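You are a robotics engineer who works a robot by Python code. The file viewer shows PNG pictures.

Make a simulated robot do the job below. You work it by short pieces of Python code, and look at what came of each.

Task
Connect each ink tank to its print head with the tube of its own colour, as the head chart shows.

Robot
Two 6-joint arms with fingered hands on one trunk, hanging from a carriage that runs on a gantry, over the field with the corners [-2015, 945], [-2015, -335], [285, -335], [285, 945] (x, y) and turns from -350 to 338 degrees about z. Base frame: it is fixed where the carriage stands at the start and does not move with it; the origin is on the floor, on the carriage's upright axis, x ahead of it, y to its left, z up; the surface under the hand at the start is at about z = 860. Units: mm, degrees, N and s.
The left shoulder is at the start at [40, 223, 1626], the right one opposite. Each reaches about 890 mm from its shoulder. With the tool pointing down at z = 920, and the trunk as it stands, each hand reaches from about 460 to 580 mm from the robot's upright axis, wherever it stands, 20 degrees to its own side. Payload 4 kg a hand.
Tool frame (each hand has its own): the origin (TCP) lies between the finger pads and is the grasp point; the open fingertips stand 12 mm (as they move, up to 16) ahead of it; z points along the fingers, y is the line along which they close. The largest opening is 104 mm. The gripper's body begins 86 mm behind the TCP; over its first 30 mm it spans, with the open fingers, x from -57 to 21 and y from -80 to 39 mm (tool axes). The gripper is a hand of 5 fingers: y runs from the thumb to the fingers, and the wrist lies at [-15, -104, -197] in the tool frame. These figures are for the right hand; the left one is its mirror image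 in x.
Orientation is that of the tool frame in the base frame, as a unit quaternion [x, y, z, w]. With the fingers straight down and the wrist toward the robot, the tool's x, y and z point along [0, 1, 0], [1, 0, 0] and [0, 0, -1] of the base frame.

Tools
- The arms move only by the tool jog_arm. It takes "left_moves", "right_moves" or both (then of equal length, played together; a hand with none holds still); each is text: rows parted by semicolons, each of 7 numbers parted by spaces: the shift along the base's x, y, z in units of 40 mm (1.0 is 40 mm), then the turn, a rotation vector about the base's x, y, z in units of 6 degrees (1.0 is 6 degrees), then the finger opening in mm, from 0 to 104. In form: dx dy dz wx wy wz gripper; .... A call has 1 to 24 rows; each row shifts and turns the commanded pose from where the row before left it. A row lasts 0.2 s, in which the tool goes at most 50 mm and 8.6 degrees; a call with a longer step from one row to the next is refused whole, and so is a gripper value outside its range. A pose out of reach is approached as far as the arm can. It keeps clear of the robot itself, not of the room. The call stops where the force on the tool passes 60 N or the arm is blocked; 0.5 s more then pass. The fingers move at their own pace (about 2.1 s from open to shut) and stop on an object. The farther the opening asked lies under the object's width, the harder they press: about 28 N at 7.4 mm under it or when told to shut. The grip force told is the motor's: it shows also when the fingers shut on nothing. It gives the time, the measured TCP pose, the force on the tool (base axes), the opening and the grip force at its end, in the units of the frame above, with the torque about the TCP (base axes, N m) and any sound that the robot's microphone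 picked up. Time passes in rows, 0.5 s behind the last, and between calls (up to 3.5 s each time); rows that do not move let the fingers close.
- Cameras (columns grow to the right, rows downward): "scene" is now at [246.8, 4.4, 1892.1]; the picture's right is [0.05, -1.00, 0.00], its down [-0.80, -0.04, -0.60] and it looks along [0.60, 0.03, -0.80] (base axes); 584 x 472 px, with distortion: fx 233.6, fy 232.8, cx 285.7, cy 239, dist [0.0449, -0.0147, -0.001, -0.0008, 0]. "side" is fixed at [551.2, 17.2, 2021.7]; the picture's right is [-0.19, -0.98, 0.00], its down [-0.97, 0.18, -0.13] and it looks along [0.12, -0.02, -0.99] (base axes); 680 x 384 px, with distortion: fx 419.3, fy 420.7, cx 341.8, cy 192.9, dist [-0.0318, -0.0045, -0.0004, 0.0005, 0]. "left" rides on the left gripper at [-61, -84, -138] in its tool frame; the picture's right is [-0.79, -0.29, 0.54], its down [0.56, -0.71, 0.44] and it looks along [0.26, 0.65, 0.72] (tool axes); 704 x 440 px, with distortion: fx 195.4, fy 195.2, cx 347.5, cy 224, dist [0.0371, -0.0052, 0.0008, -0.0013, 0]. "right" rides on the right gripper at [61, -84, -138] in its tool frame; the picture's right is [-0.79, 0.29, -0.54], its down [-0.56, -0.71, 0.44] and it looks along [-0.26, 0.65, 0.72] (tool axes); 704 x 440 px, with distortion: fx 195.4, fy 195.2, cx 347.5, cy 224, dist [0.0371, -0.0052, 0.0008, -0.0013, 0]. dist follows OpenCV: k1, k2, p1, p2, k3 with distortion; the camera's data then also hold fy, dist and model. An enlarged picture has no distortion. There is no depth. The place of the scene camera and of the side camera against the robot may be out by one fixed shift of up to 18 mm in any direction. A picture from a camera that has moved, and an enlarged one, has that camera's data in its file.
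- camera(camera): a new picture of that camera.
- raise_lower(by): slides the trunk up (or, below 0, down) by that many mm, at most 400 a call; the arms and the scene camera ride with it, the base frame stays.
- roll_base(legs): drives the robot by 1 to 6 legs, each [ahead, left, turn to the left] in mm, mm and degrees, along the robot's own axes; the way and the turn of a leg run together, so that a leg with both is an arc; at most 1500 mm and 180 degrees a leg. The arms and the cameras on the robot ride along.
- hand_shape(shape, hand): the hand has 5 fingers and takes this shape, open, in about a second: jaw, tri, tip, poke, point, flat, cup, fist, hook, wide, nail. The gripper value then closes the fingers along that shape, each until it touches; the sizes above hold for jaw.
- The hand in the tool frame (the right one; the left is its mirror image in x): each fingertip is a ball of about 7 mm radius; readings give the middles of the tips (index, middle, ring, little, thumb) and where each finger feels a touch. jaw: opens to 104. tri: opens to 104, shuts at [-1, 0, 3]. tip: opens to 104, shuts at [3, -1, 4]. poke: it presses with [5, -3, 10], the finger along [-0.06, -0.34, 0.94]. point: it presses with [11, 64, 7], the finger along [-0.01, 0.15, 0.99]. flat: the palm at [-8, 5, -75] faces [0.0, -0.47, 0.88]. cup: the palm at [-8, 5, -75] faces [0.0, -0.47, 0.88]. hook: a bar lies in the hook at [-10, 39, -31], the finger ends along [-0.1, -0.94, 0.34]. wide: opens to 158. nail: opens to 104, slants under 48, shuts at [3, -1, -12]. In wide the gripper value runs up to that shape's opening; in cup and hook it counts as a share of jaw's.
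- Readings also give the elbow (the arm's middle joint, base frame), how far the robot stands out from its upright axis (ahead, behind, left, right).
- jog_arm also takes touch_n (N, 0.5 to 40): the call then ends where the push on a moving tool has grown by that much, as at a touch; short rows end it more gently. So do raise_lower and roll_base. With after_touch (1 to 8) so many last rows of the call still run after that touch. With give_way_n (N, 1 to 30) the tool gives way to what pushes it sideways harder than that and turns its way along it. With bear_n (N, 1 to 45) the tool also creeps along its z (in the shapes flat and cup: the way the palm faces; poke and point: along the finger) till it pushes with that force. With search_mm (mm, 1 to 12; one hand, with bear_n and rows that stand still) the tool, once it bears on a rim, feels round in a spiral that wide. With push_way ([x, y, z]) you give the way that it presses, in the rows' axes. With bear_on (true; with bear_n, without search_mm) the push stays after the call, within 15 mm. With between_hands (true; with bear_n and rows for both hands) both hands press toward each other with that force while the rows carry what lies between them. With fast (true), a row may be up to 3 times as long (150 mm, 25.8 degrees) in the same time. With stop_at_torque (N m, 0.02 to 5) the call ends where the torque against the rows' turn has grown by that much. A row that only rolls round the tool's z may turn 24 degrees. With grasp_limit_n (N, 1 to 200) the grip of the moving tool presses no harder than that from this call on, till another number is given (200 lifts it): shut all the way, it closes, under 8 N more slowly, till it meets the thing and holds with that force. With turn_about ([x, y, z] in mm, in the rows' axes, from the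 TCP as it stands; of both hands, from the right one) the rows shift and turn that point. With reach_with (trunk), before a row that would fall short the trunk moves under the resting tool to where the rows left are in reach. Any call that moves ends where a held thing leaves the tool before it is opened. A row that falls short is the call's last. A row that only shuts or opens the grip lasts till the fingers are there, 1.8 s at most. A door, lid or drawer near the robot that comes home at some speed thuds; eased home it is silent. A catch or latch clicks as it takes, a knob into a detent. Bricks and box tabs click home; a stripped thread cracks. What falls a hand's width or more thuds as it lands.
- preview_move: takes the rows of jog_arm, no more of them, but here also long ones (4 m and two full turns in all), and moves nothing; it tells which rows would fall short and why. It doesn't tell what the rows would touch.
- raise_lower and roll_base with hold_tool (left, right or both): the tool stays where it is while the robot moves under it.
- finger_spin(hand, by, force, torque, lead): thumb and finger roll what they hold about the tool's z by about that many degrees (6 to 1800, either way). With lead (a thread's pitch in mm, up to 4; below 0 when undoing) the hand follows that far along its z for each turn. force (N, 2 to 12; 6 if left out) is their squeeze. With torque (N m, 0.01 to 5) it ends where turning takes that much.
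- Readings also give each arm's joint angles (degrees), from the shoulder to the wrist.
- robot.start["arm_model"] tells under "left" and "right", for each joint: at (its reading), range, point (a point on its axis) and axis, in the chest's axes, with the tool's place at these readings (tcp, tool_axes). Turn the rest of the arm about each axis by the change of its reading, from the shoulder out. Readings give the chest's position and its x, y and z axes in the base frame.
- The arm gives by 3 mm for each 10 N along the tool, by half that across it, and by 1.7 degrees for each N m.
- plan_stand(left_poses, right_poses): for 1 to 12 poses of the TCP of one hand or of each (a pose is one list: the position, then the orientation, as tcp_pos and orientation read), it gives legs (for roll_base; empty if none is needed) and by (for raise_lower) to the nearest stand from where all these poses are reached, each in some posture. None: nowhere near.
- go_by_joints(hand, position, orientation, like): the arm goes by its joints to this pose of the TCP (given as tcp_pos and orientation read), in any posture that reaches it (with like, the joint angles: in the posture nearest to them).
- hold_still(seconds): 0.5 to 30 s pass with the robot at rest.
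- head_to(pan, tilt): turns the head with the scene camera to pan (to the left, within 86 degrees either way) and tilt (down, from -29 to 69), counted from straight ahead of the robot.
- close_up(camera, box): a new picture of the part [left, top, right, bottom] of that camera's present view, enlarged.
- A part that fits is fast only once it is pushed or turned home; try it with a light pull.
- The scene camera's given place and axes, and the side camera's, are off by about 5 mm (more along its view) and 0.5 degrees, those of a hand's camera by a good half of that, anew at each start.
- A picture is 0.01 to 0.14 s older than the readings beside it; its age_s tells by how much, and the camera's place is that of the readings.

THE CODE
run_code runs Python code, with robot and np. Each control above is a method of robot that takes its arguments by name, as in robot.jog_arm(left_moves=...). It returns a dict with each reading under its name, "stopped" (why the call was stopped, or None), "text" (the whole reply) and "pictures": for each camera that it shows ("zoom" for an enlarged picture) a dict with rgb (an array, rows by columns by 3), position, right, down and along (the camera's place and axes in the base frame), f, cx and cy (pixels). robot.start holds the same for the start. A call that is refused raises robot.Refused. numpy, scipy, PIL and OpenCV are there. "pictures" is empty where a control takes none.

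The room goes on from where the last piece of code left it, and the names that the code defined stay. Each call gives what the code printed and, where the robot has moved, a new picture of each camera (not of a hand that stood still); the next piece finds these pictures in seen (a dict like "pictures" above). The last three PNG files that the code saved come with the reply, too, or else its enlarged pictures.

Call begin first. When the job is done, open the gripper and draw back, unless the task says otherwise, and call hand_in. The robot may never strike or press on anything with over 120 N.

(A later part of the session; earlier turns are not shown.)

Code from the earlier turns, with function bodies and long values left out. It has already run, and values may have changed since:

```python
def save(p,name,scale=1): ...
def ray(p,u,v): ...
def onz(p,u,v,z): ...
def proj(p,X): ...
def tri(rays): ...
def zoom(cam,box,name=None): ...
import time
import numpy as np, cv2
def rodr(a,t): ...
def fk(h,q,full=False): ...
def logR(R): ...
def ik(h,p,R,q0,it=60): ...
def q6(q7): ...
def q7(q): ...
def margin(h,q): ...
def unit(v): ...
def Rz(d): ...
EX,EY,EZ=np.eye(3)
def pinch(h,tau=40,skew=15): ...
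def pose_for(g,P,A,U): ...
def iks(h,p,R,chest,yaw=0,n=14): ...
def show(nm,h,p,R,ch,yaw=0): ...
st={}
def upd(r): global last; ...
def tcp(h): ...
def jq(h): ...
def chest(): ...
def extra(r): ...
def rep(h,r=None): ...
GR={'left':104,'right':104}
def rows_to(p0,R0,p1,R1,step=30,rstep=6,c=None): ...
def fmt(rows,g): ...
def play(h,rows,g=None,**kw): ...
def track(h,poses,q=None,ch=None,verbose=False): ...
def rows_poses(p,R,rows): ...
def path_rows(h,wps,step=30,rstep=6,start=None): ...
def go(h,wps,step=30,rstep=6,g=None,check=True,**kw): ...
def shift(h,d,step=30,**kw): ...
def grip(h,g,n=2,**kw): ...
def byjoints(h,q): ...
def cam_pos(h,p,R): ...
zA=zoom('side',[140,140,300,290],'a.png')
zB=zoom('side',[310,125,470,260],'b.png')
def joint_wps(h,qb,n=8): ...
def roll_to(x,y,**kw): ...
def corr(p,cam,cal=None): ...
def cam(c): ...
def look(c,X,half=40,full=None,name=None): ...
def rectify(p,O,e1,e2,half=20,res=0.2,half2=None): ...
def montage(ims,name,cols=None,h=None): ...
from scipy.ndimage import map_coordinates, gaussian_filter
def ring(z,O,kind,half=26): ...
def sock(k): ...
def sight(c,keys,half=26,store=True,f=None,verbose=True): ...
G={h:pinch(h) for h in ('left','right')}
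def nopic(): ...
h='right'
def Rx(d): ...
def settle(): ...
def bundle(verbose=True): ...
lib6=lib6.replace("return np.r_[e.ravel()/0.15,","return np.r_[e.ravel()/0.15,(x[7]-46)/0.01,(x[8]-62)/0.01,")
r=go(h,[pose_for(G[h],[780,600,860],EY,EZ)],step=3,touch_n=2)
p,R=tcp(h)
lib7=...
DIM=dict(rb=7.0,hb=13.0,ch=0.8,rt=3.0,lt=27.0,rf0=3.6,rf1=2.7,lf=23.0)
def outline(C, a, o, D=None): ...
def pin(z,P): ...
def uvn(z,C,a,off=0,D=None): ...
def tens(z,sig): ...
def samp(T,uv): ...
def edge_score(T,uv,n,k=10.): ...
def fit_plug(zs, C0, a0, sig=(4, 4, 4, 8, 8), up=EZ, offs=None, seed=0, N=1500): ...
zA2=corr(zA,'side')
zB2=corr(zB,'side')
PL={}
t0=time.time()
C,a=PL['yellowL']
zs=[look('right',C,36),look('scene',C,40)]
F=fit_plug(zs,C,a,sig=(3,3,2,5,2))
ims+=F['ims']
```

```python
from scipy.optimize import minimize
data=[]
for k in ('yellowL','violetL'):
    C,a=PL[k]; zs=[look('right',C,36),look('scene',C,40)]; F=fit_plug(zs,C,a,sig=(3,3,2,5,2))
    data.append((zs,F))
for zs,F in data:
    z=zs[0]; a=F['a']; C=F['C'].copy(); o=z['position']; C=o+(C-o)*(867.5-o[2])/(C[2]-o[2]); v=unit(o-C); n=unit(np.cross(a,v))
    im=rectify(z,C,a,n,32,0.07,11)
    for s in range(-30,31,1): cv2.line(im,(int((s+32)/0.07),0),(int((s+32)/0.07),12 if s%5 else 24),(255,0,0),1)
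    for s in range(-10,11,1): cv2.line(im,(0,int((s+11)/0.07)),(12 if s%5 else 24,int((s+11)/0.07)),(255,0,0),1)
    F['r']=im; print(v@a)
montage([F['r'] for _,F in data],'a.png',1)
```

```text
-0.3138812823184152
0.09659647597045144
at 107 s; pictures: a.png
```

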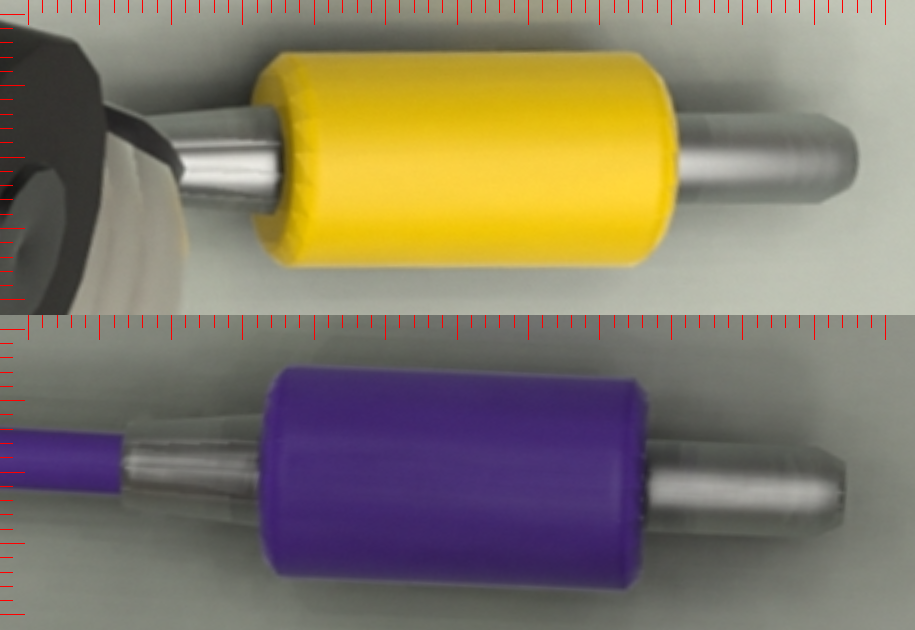

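```python
DIM.update(rb=7.5,ch=1.0,rt=3.17,rf0=3.9,rf1=3.05)
def pinch(h,tau=40):
    s=1 if h=='right' else -1
    y=unit([s*6.7,30,1.2]); zz=unit(EZ-y*(y@EZ)); xp=s*np.cross(y,zz); t=np.radians(tau)
    return np.array([s*3.6,-0.9,3.5]),np.cos(t)*xp+np.sin(t)*zz,np.sin(t)*xp-np.cos(t)*zz
G={k:pinch(k) for k in ('left','right')}; print(G)
C,a=PL['yellowL']; zs=[look('right',C,36),look('scene',C,40)]; F=fit_plug(zs,C+[0,0,.5],a,sig=(3,3,1,5,1)); print(F['C'],F['a'],F['x'],F['score'])
C=F['C']; a=unit(F['a']*[1,1,0])
go(h,[pose_for(G[h],C+[0,0,80],a,EZ),pose_for(G[h],C+[0,0,45],a,EZ)],g=27)
r=go(h,[pose_for(G[h],C+[0,0,14],a,EZ)],step=5,touch_n=2.5); rep(h); print(r.get('right_touch'))
look('scene',C+[20,-50,20],110,name='a.png'); look('right',C,50,name='b.png');
```

```text
{'left': (array([-3.6, -0.9,  3.5]), array([-0.74, -0.19,  0.64]), array([-0.63, -0.11, -0.77])), 'right': (array([ 3.6, -0.9,  3.5]), array([ 0.74, -0.19,  0.64]), array([ 0.63, -0.11, -0.77]))}
[863.77 453.58 868.05] [0.09 1.   0.  ] [ 0.83  1.35  0.55  1.22  0.06  0.75 -0.57] [0.57, 0.62]
right t 109.7 tcp [864.8, 448.1, 899.8] F [-0.5, 1.0, 0.0] w 26.5 gf 0.0 q [ 14  15  89  38 -62  28] stopped stopped in row 5 (right hand): the force on the tool changed by as much as was asked; the commanded pose now lies on the row's line, as far along as the tool got ["right joints allow a turn about the tool's z of: [120.0, -80.0]", "stopped in row 5 (right hand): the force on the tool changed by as much as was asked; the commanded pose now lies on the row's line, as far along as the tool got"]
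right t 109.7 tcp [864.8, 448.1, 899.8] F [-0.5, 1.0, 0.0] w 26.5 gf 0.0 q [ 14  15  89  38 -62  28] stopped stopped in row 5 (right hand): the force on the tool changed by as much as was asked; the commanded pose now lies on the row's line, as far along as the tool got ["right joints allow a turn about the tool's z of: [120.0, -80.0]", "stopped in row 5 (right hand): the force on the tool changed by as much as was asked; the commanded pose now lies on the row's line, as far along as the tool got"]
None
at 110 s; pictures: scene, right, side, a.png, b.png
```

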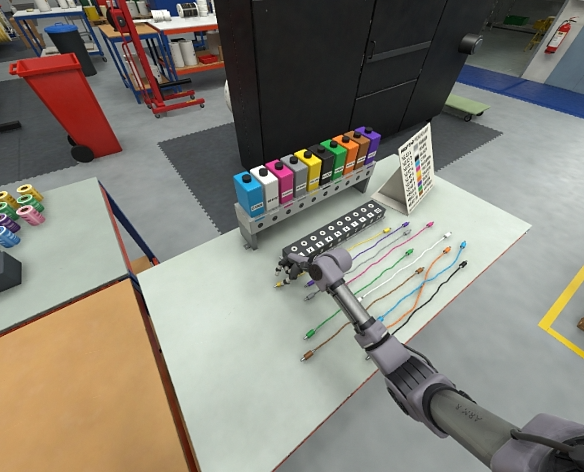

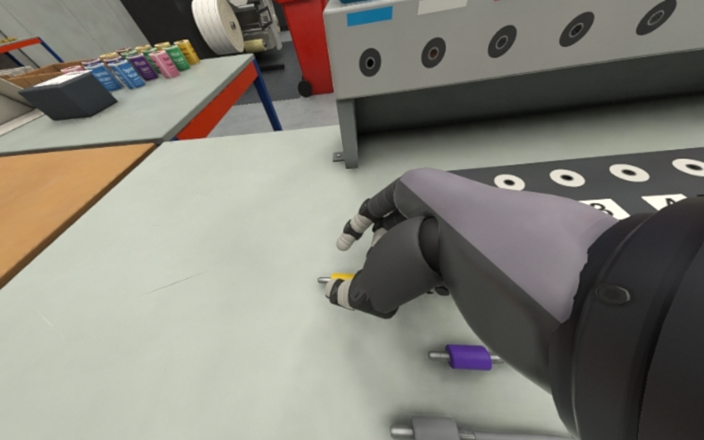

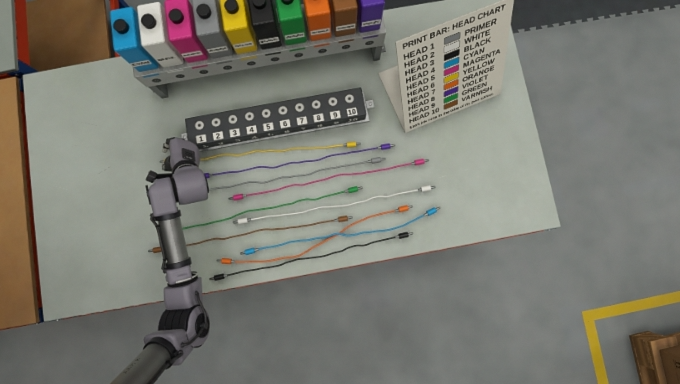

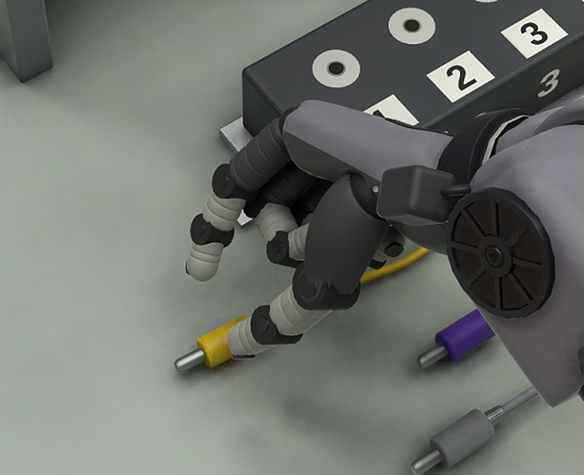

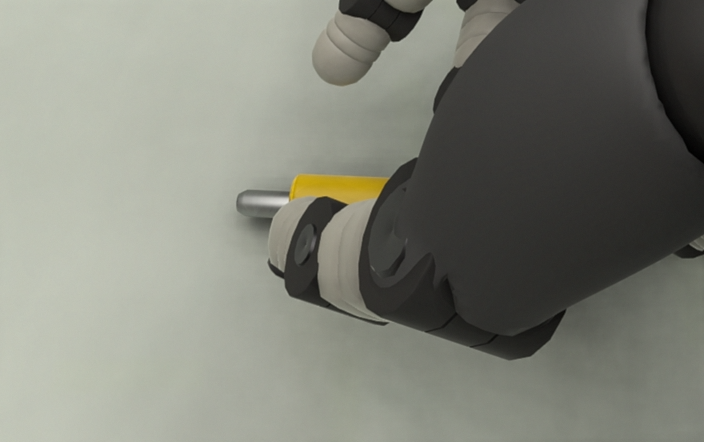

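```python
def pstate(h):
    p,R=tcp(h); ft=np.array(st[h+'_fingertips']); return p+R@ft[0],p+R@ft[4]
g5=pinch(h,5)
go(h,[pose_for(G[h],C+[0,0,65],a,EZ),pose_for(g5,C+[0,0,65],a,EZ),pose_for(g5,C+[0,0,40],a,EZ)])
r=go(h,[pose_for(g5,C+[0,0,-3],a,EZ)],step=3,touch_n=2.0); rep(h); print(r.get('right_touch'),pstate(h))
look('scene',C+[0,0,10],60,name='a.png'); look('right',C,50,name='b.png');
```

```text
right t 115.7 tcp [862.7, 451.1, 873.2] F [-0.8, -0.2, -0.2] w 26.5 gf 0.0 q [ 16  -3  85 -11 -63  21] stopped stopped in row 15 (right hand): the force on the tool changed by as much as was asked; the commanded pose now lies on the row's line, as far along as the tool got ["right joints allow a turn about the tool's z of: [110.0, -120.0]", "stopped in row 15 (right hand): the force on the tool changed by as much as was asked; the commanded pose now lies on the row's line, as far along as the tool got"]
right t 115.7 tcp [862.7, 451.1, 873.2] F [-0.8, -0.2, -0.2] w 26.5 gf 0.0 q [ 16  -3  85 -11 -63  21] stopped stopped in row 15 (right hand): the force on the tool changed by as much as was asked; the commanded pose now lies on the row's line, as far along as the tool got ["right joints allow a turn about the tool's z of: [110.0, -120.0]", "stopped in row 15 (right hand): the force on the tool changed by as much as was asked; the commanded pose now lies on the row's line, as far along as the tool got"]
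[None, None, None, None, [-6.1, -24.2, 12.6]] (array([884.01, 451.42, 870.69]), array([841.99, 458.34, 869.95]))
at 116 s; pictures: scene, right, side, a.png, b.png
```

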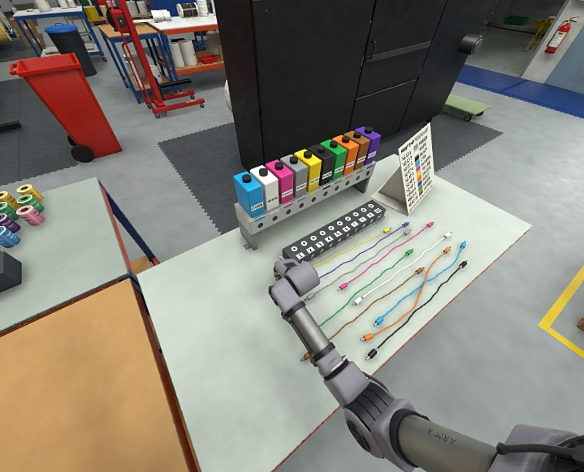

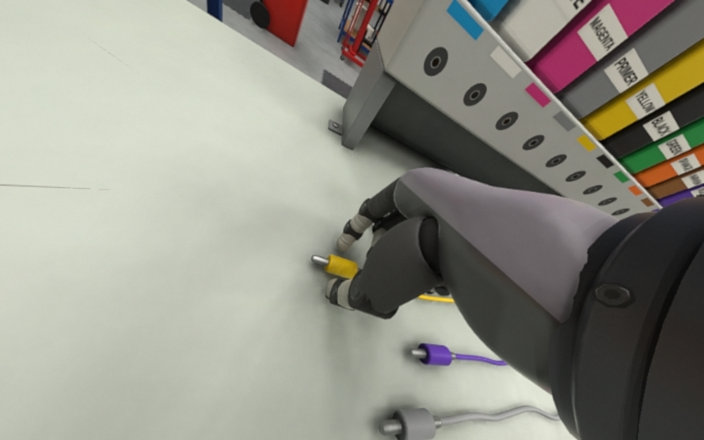

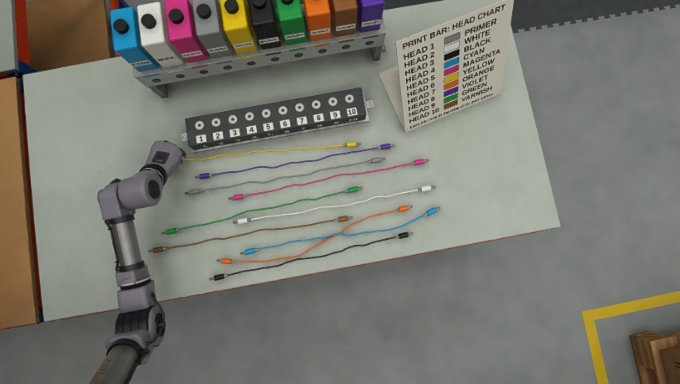

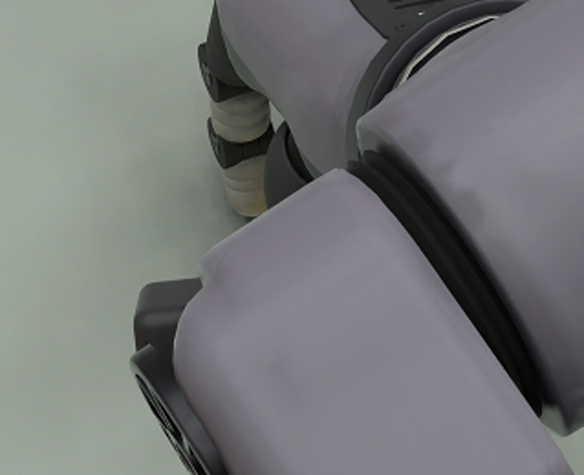

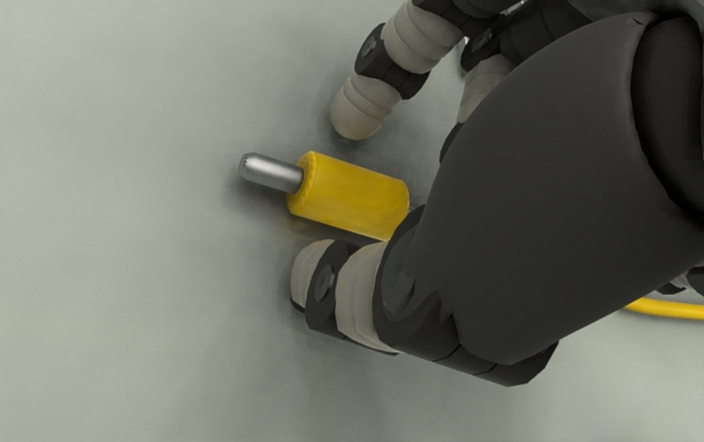

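```python
r=grip(h,0,n=3); rep(h); print(r.get('right_touch'),st['right_fingertips'])
look('right',C,40,name='a.png')
r=shift(h,[0,0,25],step=6); rep(h); print(r.get('right_touch'),st['right_fingertips'])
look('right',C+[0,0,25],40,name='b.png');
```

```text
right t 117.5 tcp [862.5, 451.0, 873.5] F [-0.4, -0.2, 0.4] w 6.5 gf 28.1 q [ 16  -3  86 -11 -63  21] stopped None ["right joints allow a turn about the tool's z of: [110.0, -120.0]"]
[[3.2, 4.8, 3.7], None, None, None, [-4.6, -3.8, 3.0]] [[6.7, 7.2, 2.9], [-9.5, -3.8, -54.6], [-26.2, -7.2, -63.1], [-42.2, -9.2, -68.6], [-9.2, -7.2, 1.3]]
right t 119.0 tcp [862.3, 452.1, 896.3] F [0.1, -0.9, 0.0] w 6.1 gf 27.9 q [ 16  -4  89 -11 -68  20] stopped None ["right joints allow a turn about the tool's z of: [120.0, -130.0]"]
[[5.2, 5.9, 4.0], None, None, None, [2.2, -5.6, 3.9]] [[5.9, 8.8, 3.2], [-9.0, -4.1, -57.7], [-26.5, -4.3, -65.1], [-43.0, -6.8, -70.9], [-0.1, -9.7, 2.8]]
at 119 s; pictures: scene, right, side, a.png, b.png
```

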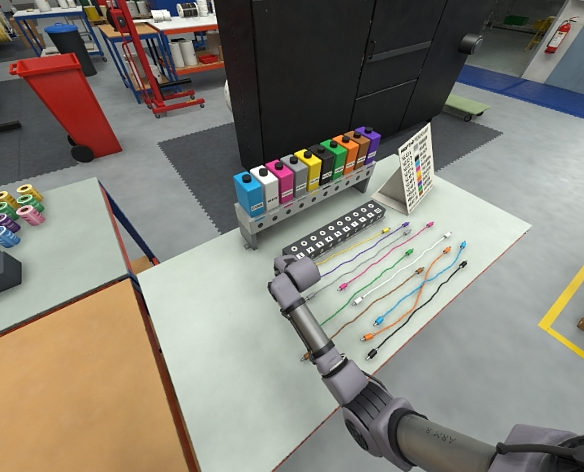

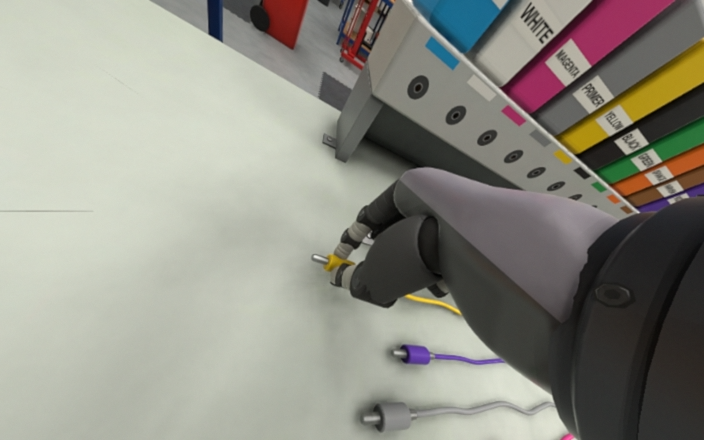

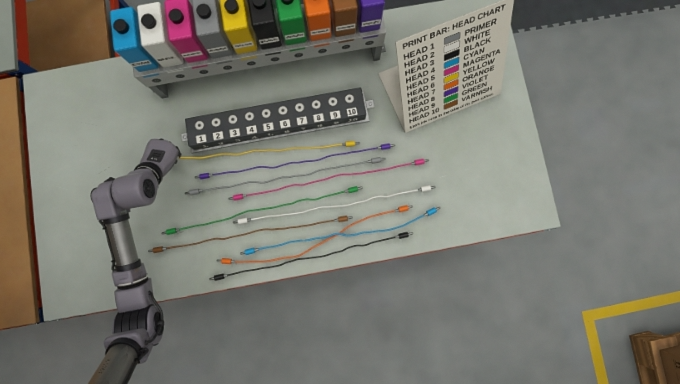

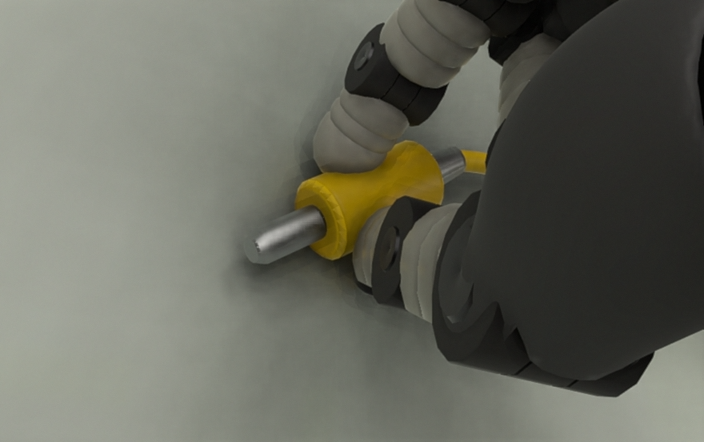

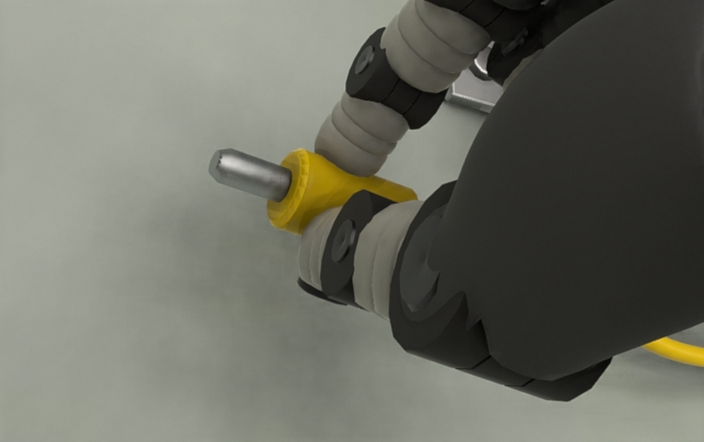

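```python
def fing(h): 
    ft=st[h+'_fingertips']; t=last.get(h+'_touch'); print('  w',st[h+'_grip_width'],'gf',st[h+'_grip_force'],'idx',ft[0],'thumb',ft[4],'touch',None if not t else [t[0],t[4]],[x for x in t[1:4] if x] if t else '')
ims=[]
def snap(h,half=36):
    p,R=tcp(h); z=look(h,p+R@G[h][0],half); c=pin(z,p+R@(G[h][0]+4*G[h][1])); return cv2.resize(cv2.getRectSubPix(z['rgb'],(400,400),(float(c[0]),float(c[1]))),(300,300),interpolation=cv2.INTER_AREA)
r=grip(h,0,n=3,grasp_limit_n=10); fing(h); ims.append(snap(h))
r=shift(h,[-35,30,-10],step=8); fing(h); ims.append(snap(h))
for i in range(2):
    settle(); fing(h); ims.append(snap(h))
r=grip(h,0,n=3,grasp_limit_n=5); fing(h); ims.append(snap(h))
settle(); fing(h); ims.append(snap(h)); rep(h)
montage(ims,'a.png',3)
```

```text
w 8.1 gf 10.6 idx [6.5, 9.6, 4.4] thumb [3.8, -11.8, 2.7] touch [[5.7, 6.4, 5.0], [4.5, -6.9, 5.5]] []
  w 7.5 gf 10.0 idx [6.5, 9.6, 4.4] thumb [1.2, -10.6, 3.5] touch [[5.2, 5.6, 5.8], [2.1, -6.0, 5.1]] []
  w 7.5 gf 9.7 idx [6.5, 9.6, 4.4] thumb [1.2, -10.6, 3.5] touch [[6.1, 6.2, 5.6], [2.1, -5.6, 5.1]] []
  w 7.5 gf 10.3 idx [6.5, 9.6, 4.4] thumb [1.2, -10.6, 3.5] touch [[5.0, 6.0, 5.3], [2.0, -5.4, 5.2]] []
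  w 8.0 gf 4.9 idx [6.5, 11.0, 4.2] thumb [-0.6, -12.8, 3.0] touch [[4.6, 5.7, 4.9], [1.4, -6.0, 4.4]] []
  w 7.4 gf 5.0 idx [6.5, 11.0, 4.2] thumb [-0.6, -12.8, 3.0] touch [[5.7, 6.2, 4.7], [0.8, -6.9, 4.1]] []
right t 124.9 tcp [828.2, 480.8, 886.5] F [0.1, 1.0, 0.0] w 7.4 gf 5.0 q [ 11  -9  95 -16 -68  19] stopped None []
at 125 s; pictures: scene, right, side, a.png
```

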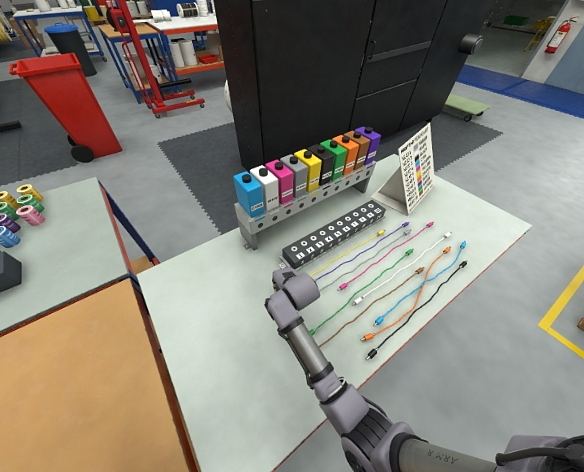

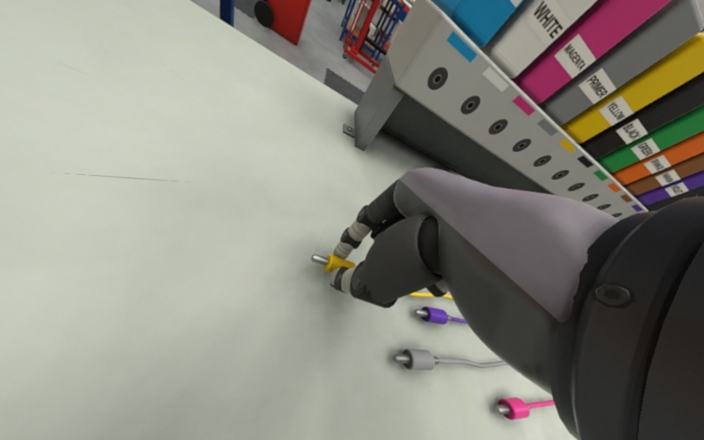

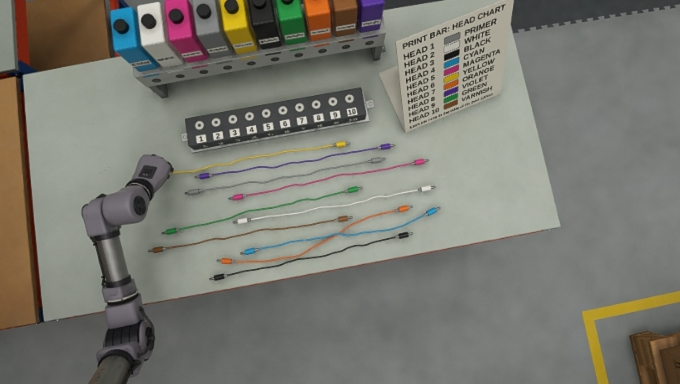

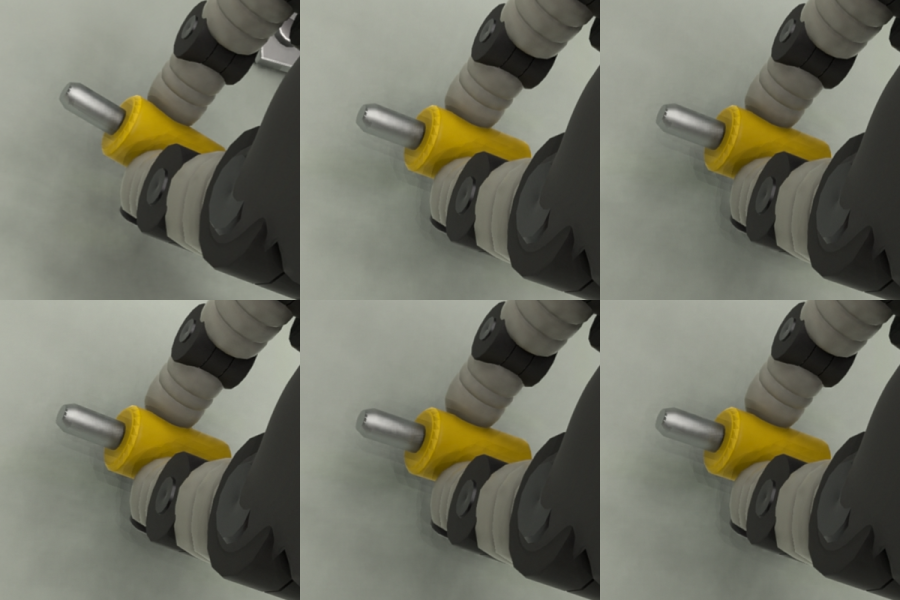

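```python
r=shift(h,[0,0,-18],step=3,touch_n=2); rep(h)
grip(h,27,n=3); fing(h)
shift(h,[0,0,50],step=10)
C=np.array([829,483,867.5]); a=EY.copy()
go(h,[pose_for(G[h],C+[0,-50,70],a,EZ)])
zs=[look('right',C,42),look('scene',C,42)]; F=fit_plug(zs,C,a,sig=(4,4,1,10,1)); print(F['C'],F['a'],F['x'],F['score']); montage(F['ims'],'a.png')
```

```text
right t 126.6 tcp [826.6, 480.5, 875.3] F [-0.1, 0.6, 0.7] w 7.7 gf 5.2 q [ 10  -8  93 -16 -66  20] stopped stopped in row 6 (right hand): the force on the tool changed by as much as was asked; the commanded pose now lies on the row's line, as far along as the tool got ["right joints allow a turn about the tool's z of: [10.0, -160.0]", "stopped in row 6 (right hand): the force on the tool changed by as much as was asked; the commanded pose now lies on the row's line, as far along as the tool got"]
right t 126.6 tcp [826.6, 480.5, 875.3] F [-0.1, 0.6, 0.7] w 7.7 gf 5.2 q [ 10  -8  93 -16 -66  20] stopped stopped in row 6 (right hand): the force on the tool changed by as much as was asked; the commanded pose now lies on the row's line, as far along as the tool got ["right joints allow a turn about the tool's z of: [10.0, -160.0]", "stopped in row 6 (right hand): the force on the tool changed by as much as was asked; the commanded pose now lies on the row's line, as far along as the tool got"]
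  w 26.5 gf 0.1 idx [7.3, 18.6, 4.1] thumb [0.1, -22.0, 3.0] touch None 
[829.02 484.05 867.77] [0.06 1.   0.  ] [ 1.05 -0.02  0.27 -3.59  0.19  0.92 -1.23] [0.6, 0.63]
at 131 s; pictures: scene, right, side, a.png
```

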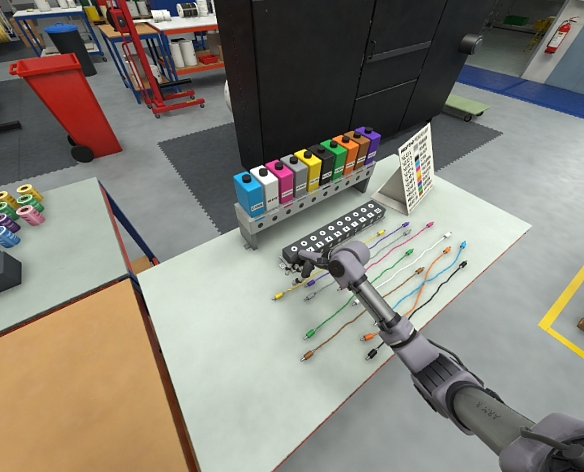

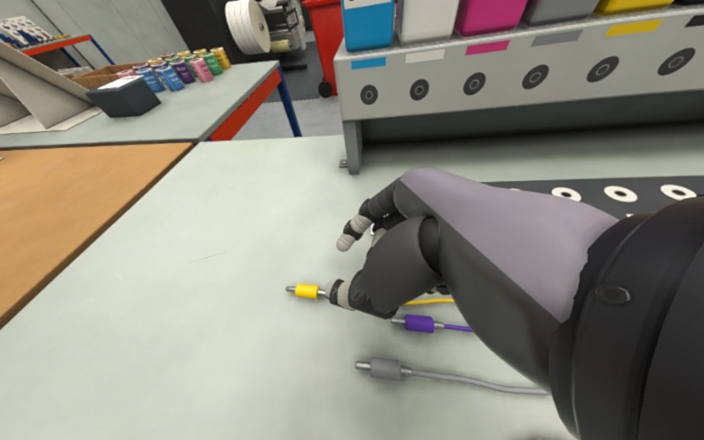

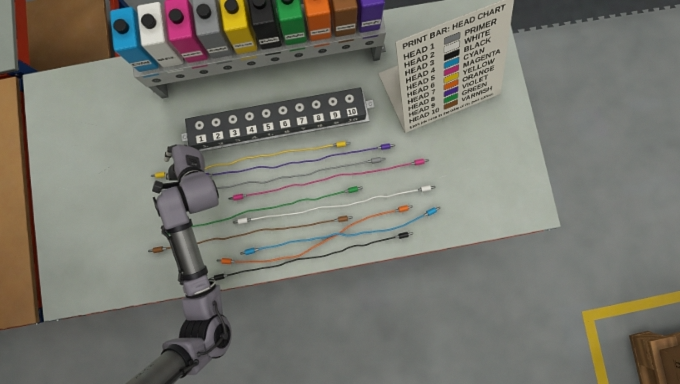

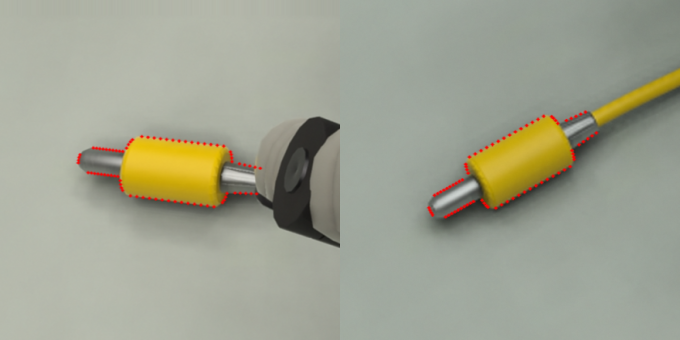

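```python
lib8=r'''
def extra(r):
    keys=('clock','left_','right_','trunk travel','robot x','stands out','chest ','head pan','left joints allow','right joints allow','stopped in row')
    return [l for l in r['text'].split('\n') if l.strip() and not l.startswith(keys)]
def rep(h,r=None,tag=''):
    r=r or last; s=r['stopped']
    if s and 'changed by as much' in s: s='touch '+s[11:17]
    print(tag,h[0].upper(),'t',st['clock'],'tcp',st[h+'_tcp_pos'],'F',st[h+'_force'],'w',st[h+'_grip_width'],'gf',st[h+'_grip_force'],'q',np.round(jq(h)).astype(int),s or '',extra(r) or '')
def play(h,rows,g=None,**kw):
    if g is not None: GR[h]=g
    for i in range(0,len(rows),24):
        r=upd(robot.jog_arm(**{h+'_moves':fmt(rows[i:i+24],GR[h])},**kw))
        if r['stopped'] or 'out of reach' in r['text']:
            if not (r['stopped'] and 'changed by as much' in r['stopped']): rep(h,r,'!!')
            return r
    return r
def pinch_pt(h): p,R=tcp(h); return p+R@G[h][0]
def descend(h,C,a,back=2.0,op=27,g=None):
    g=g or G[h]; a=unit(a*np.array([1,1,0])); P=C-back*a
    go(h,[pose_for(g,P+[0,0,45],a,EZ),pose_for(g,P+[0,0,22],a,EZ)],g=op,step=15)
    r=go(h,[pose_for(g,P+[0,0,-3],a,EZ)],step=2.5,touch_n=2.0); rep(h,tag='down'); print('  pinch-C',pinch_pt(h)-P); fing(h)
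def inhand(h,guess=None,cams=None,sig=(3,2.5,2.5,7,9)):
    p,R=tcp(h); c,a,u=guess or (G[h][0]+2*G[h][1]-2*G[h][2],G[h][1],G[h][2])
    C=p+R@c; zs=[look(k,C,38) for k in (cams or [h,'scene'])]
    F=fit_plug(zs,C,R@a,sig=sig,up=R@u,offs=[0]+[1.2]*(len(zs)-1))
    a2=R.T@F['a']; F['g']=(R.T@(F['C']-p),a2,unit(u-a2*(a2@u)))
    B=np.stack([G[h][1],np.cross(G[h][2],G[h][1]),G[h][2]])
    print('inhand dC(a,lat,u)',B@(F['g'][0]-G[h][0]),'yaw,pitch',np.degrees(np.arcsin((B@a2)[1:])),'score',F['score'],'off',F['x'][5:])
    return F
'''
exec(lib8)
C=F['C']; a=F['a']; descend(h,C,a)
ims=[snap(h)]
r=grip(h,0,n=3,grasp_limit_n=10); rep(h); fing(h); ims.append(snap(h))
r=shift(h,[0,0,20],step=5); fing(h); ims.append(snap(h))
r=shift(h,[0,-30,50],step=15); fing(h); ims.append(snap(h))
F=inhand(h); montage(ims+F['ims'],'a.png',3)
```

```text
down R t 135.5 tcp [830.1, 477.1, 869.8] F [0.1, -0.3, 0.2] w 29.4 gf 0.0 q [  8  11  93  35 -60  27] touch row 10 
  pinch-C [1.57 0.13 1.72]
  w 29.4 gf 0.0 idx [6.0, 19.5, 3.6] thumb [-0.8, -20.3, 2.9] touch [None, [-6.3, -22.6, 11.2]] []
 R t 137.8 tcp [830.2, 476.9, 870.3] F [0.0, -0.4, 2.4] w 11.4 gf 4.7 q [  8  11  93  35 -60  27]  
  w 11.4 gf 4.7 idx [6.2, 9.9, 3.8] thumb [-0.3, -13.8, 3.4] touch [[3.8, 5.5, 5.1], [-1.2, -10.3, 6.5]] []
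  w 12.0 gf 3.7 idx [6.1, 9.9, 3.0] thumb [-0.3, -13.8, 3.4] touch [[4.4, 6.6, 4.9], [1.3, -7.4, 4.3]] []
  w 12.0 gf 4.8 idx [6.1, 9.9, 3.0] thumb [-0.3, -13.8, 3.4] touch [[4.3, 6.2, 4.9], [0.6, -8.2, 4.3]] []
inhand dC(a,lat,u) [ 1.14 -0.53 -2.83] yaw,pitch [1.32 3.44] score [0.48, 0.49] off [ 1.15 -0.25]
at 141 s; pictures: scene, right, side, a.png
```

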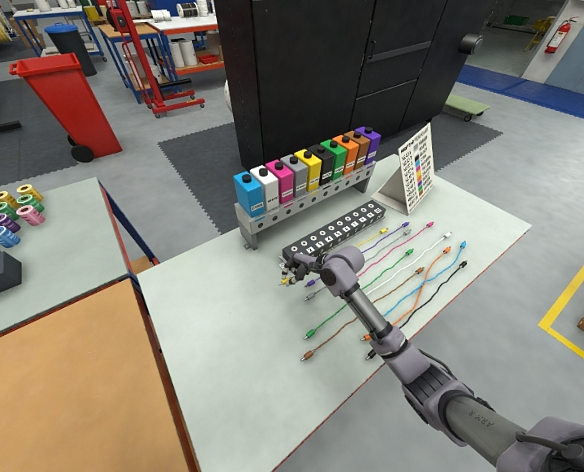

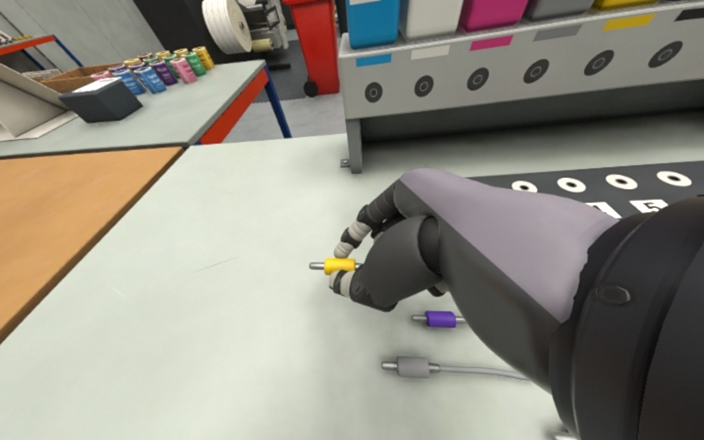

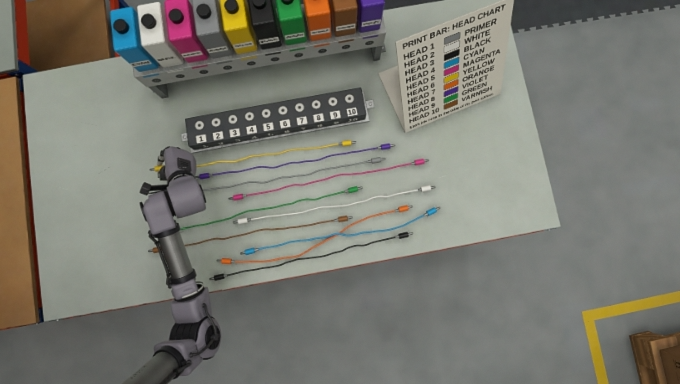

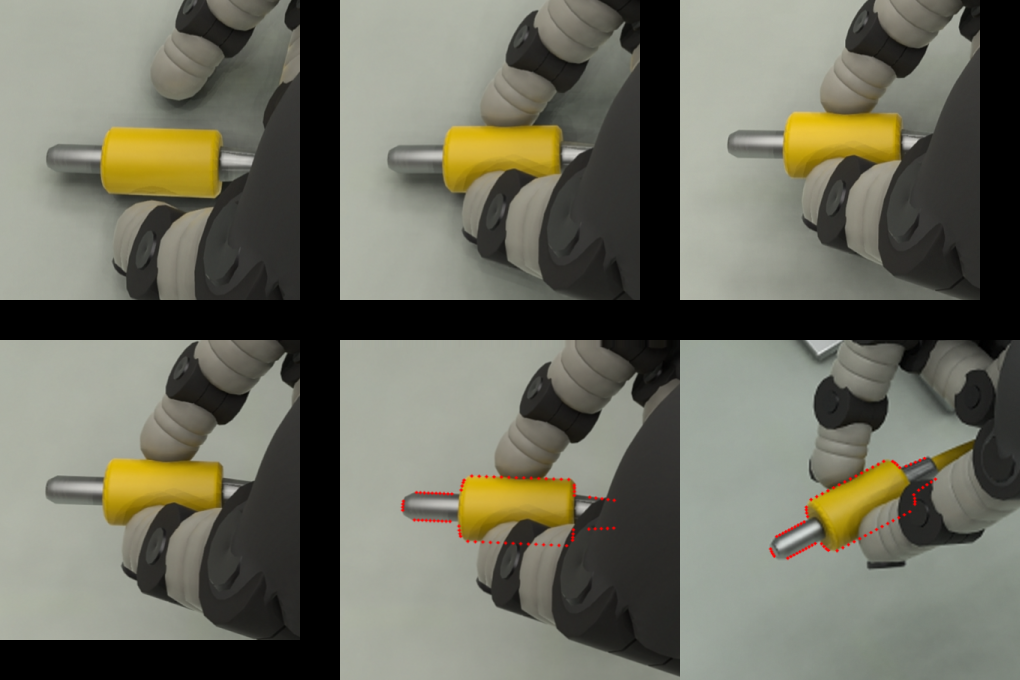

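```python
gp=F['g']
go(h,[pose_for(gp,[810,400,1020],EY,EZ)],step=20)
roll_to(280,500)
print(pinch_pt(h)); fing(h)
go(h,[pose_for(gp,[820,130,1030],-EZ,Rz(170)@EX)],step=15,rstep=4); rep(h); fing(h)
look('scene',[850,150,950],250,name='a.png'); look('side',[850,150,900],250,name='b.png'); save(look('left',[850,150,950],200),'c.png')
```

```text
rolled [280.7, 499.0, 1349.3] [280.1, 498.9, -0.1] None []
[ 809.65  179.77 1023.32]
  w 12.5 gf 4.4 idx [5.5, 10.3, 3.9] thumb [0.4, -12.5, 1.3] touch [[4.3, 5.3, 5.7], [0.6, -7.5, 4.2]] []
 R t 152.2 tcp [815.7, 131.4, 1036.4] F [-0.4, 0.0, 0.9] w 11.4 gf 4.1 q [ -8  51 118  70 -31 -76]  
  w 11.4 gf 4.1 idx [6.8, 10.0, 3.3] thumb [0.1, -12.9, 3.2] touch [[4.1, 5.8, 5.5], [0.9, -7.2, 4.2]] []
at 154 s; pictures: scene, right, left, side, a.png, b.png, c.png
```

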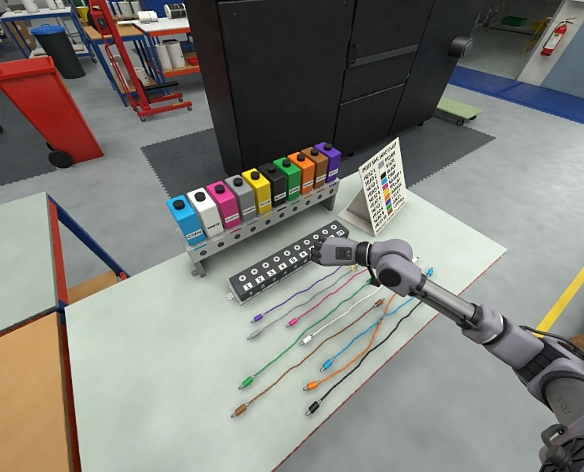

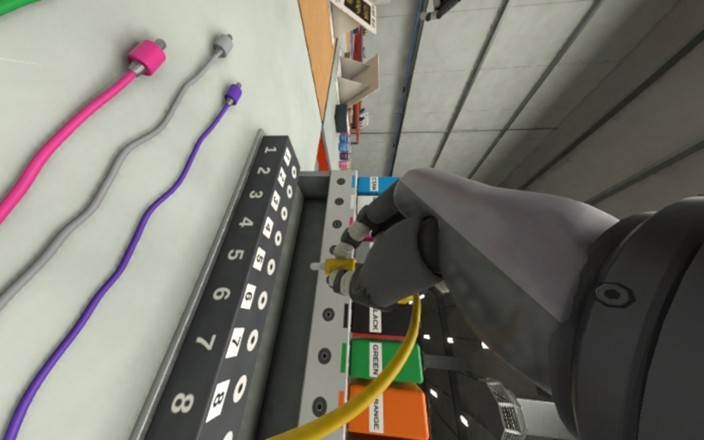

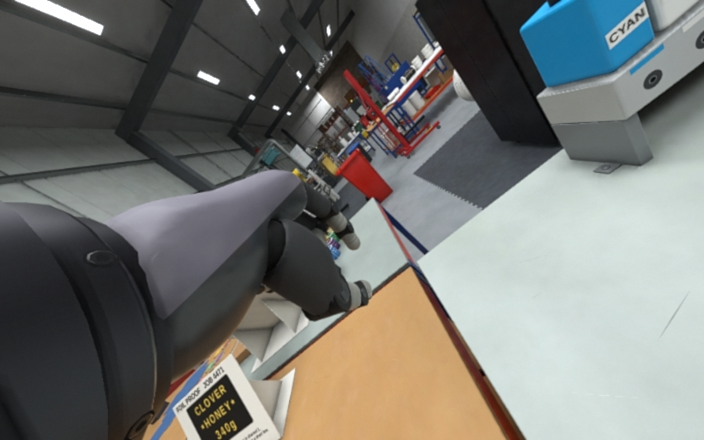

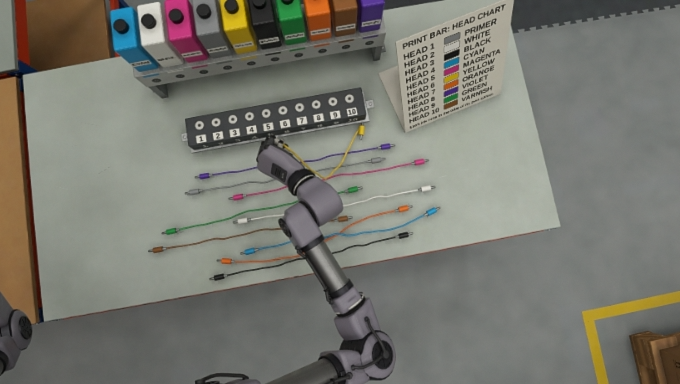

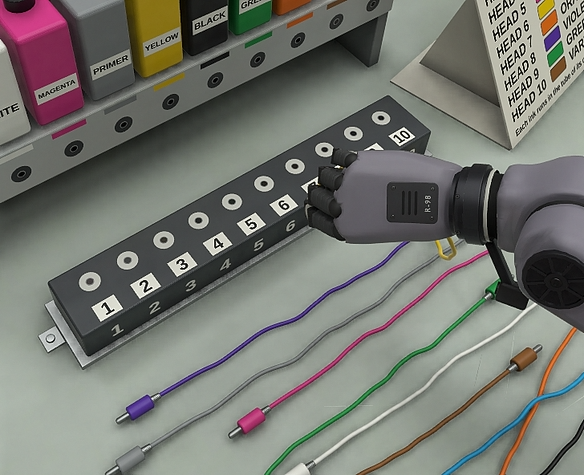

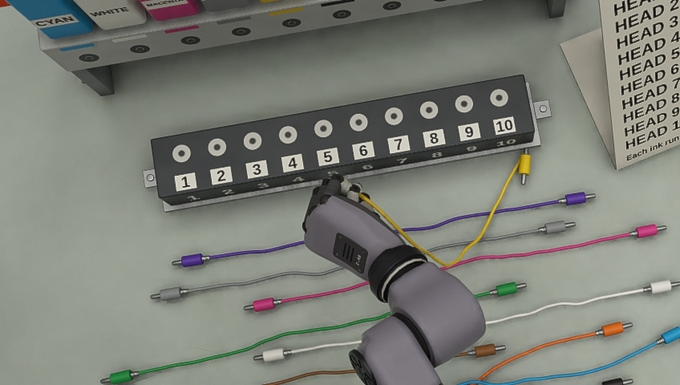

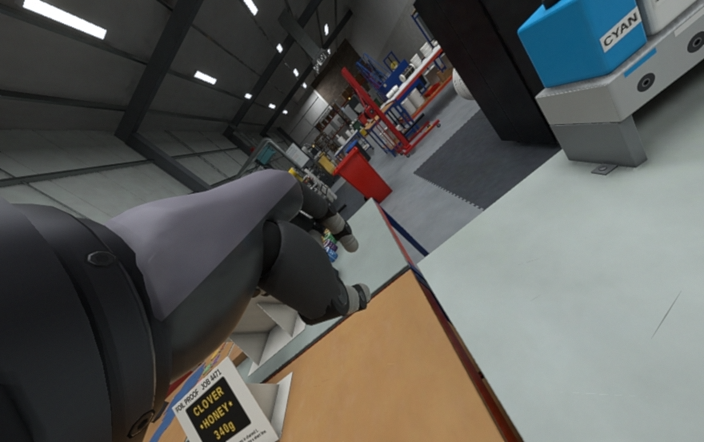

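```python
p,R=tcp('left'); cp,_=chest()
wp=[(cp+[520,230,-230],Rz(-50)@R)]
e,mm,qs=track('left',rows_poses(p,R,path_rows('left',wp))); print(e,mm,qs[-1])
go('left',wp,step=40); rep('left')
look('left',[850,50,950],220,name='a.png'); look('side',[840,-60,880],110,name='b.png'); look('scene',[840,-60,880],110,name='c.png');
```

```text
0.012417796396738054 14.685187729349337 [ 13.14  33.63 125.99  67.34 -70.09 -27.2 ]
 L t 155.9 tcp [801.7, 726.9, 1119.3] F [0.0, 0.1, 0.0] w 31.5 gf 0.0 q [ 14  33 126  67 -71 -27]
at 156 s; pictures: scene, left, side, a.png, b.png, c.png
```

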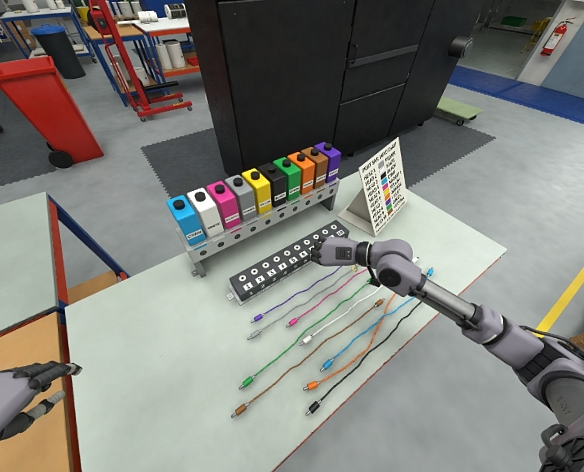

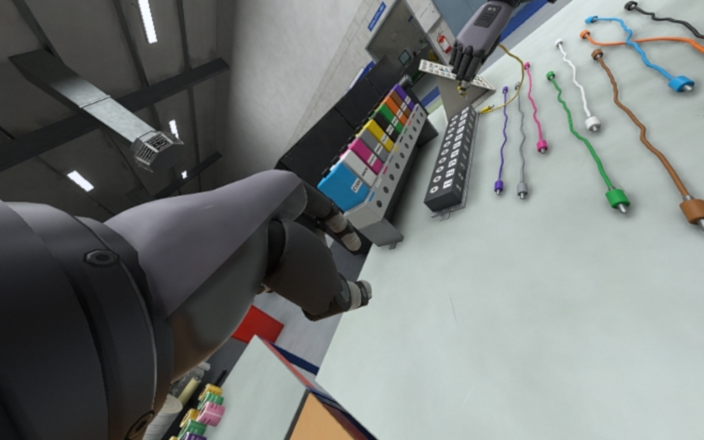

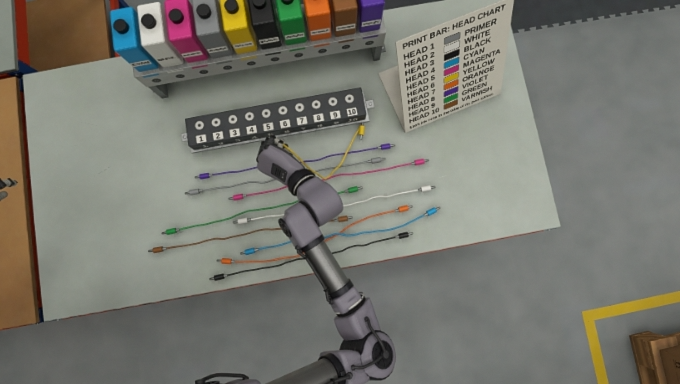

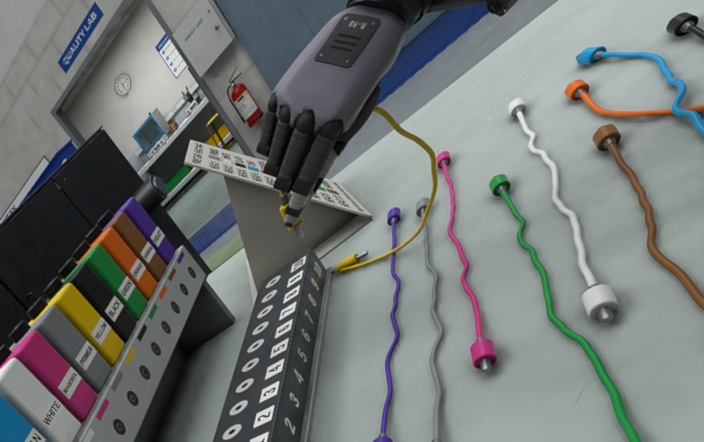

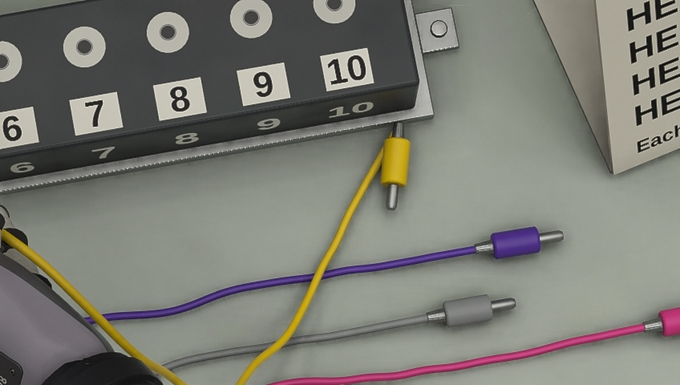

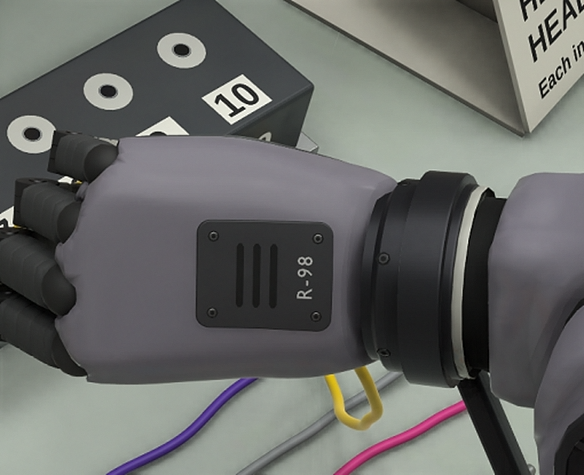

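```python
def hover(h,gp,k,gap,U):
    A=-EZ if k[0]=='H' else EX
    return pose_for(gp,sock(k)-A*(27+gap),A,U)
U=Rz(170)@EX
go(h,[hover(h,gp,'H6',45,U)],step=15); go(h,[hover(h,gp,'H6',14,U)],step=5,touch_n=3); rep(h); fing(h)
sight('left',['H1','H3','H5','H6','H8','H10','T1','T3']); sight('right',['H4','H5','H6','H7','H8','T6','T7'])
F=inhand(h,gp,cams=['right','left']); montage(F['ims'],'a.png')
look('left',[900,50,950],200,name='b.png');
```

```text
R t 159.8 tcp [929.3, 109.9, 962.6] F [0.0, 0.7, 0.1] w 11.3 gf 4.3 q [  18   30   84   77  -48 -106]  
  w 11.3 gf 4.3 idx [6.8, 10.0, 3.3] thumb [0.1, -12.9, 3.2] touch [[3.3, 6.0, 4.5], [0.0, -7.4, 4.0]] []
left {'H1': ([-0.5, -1.4, 0.0], np.float64(1.0)), 'H3': ([-0.2, -2.2, 0.0], np.float64(1.0)), 'H5': ([-0.1, -3.3, 0.0], np.float64(1.0)), 'H6': ([0.1, -3.9, 0.0], np.float64(1.0)), 'H8': ([0.3, -5.4, 0.0], np.float64(0.99)), 'H10': ([0.4, -6.9, 0.0], np.float64(0.79)), 'T1': ([0.0, -1.6, -0.1], np.float64(1.0)), 'T3': ([0.0, -2.1, 0.3], np.float64(1.0))}
right {'H4': ([-1.7, -0.5, 0.0], np.float64(1.0)), 'H5': ([-2.0, -0.7, 0.0], np.float64(1.0)), 'H6': ([-2.2, -0.7, 0.0], np.float64(1.0)), 'H7': ([-2.4, -0.5, 0.0], np.float64(1.0)), 'H8': ([-2.6, -0.3, 0.0], np.float64(1.0)), 'T7': ([0.0, -0.8, -0.4], np.float64(0.99))}
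inhand dC(a,lat,u) [ 0.11  1.19 -3.43] yaw,pitch [-1.72 -3.92] score [0.41, 0.33] off [-0.97 -1.39]
at 160 s; pictures: scene, right, side, a.png, b.png
```

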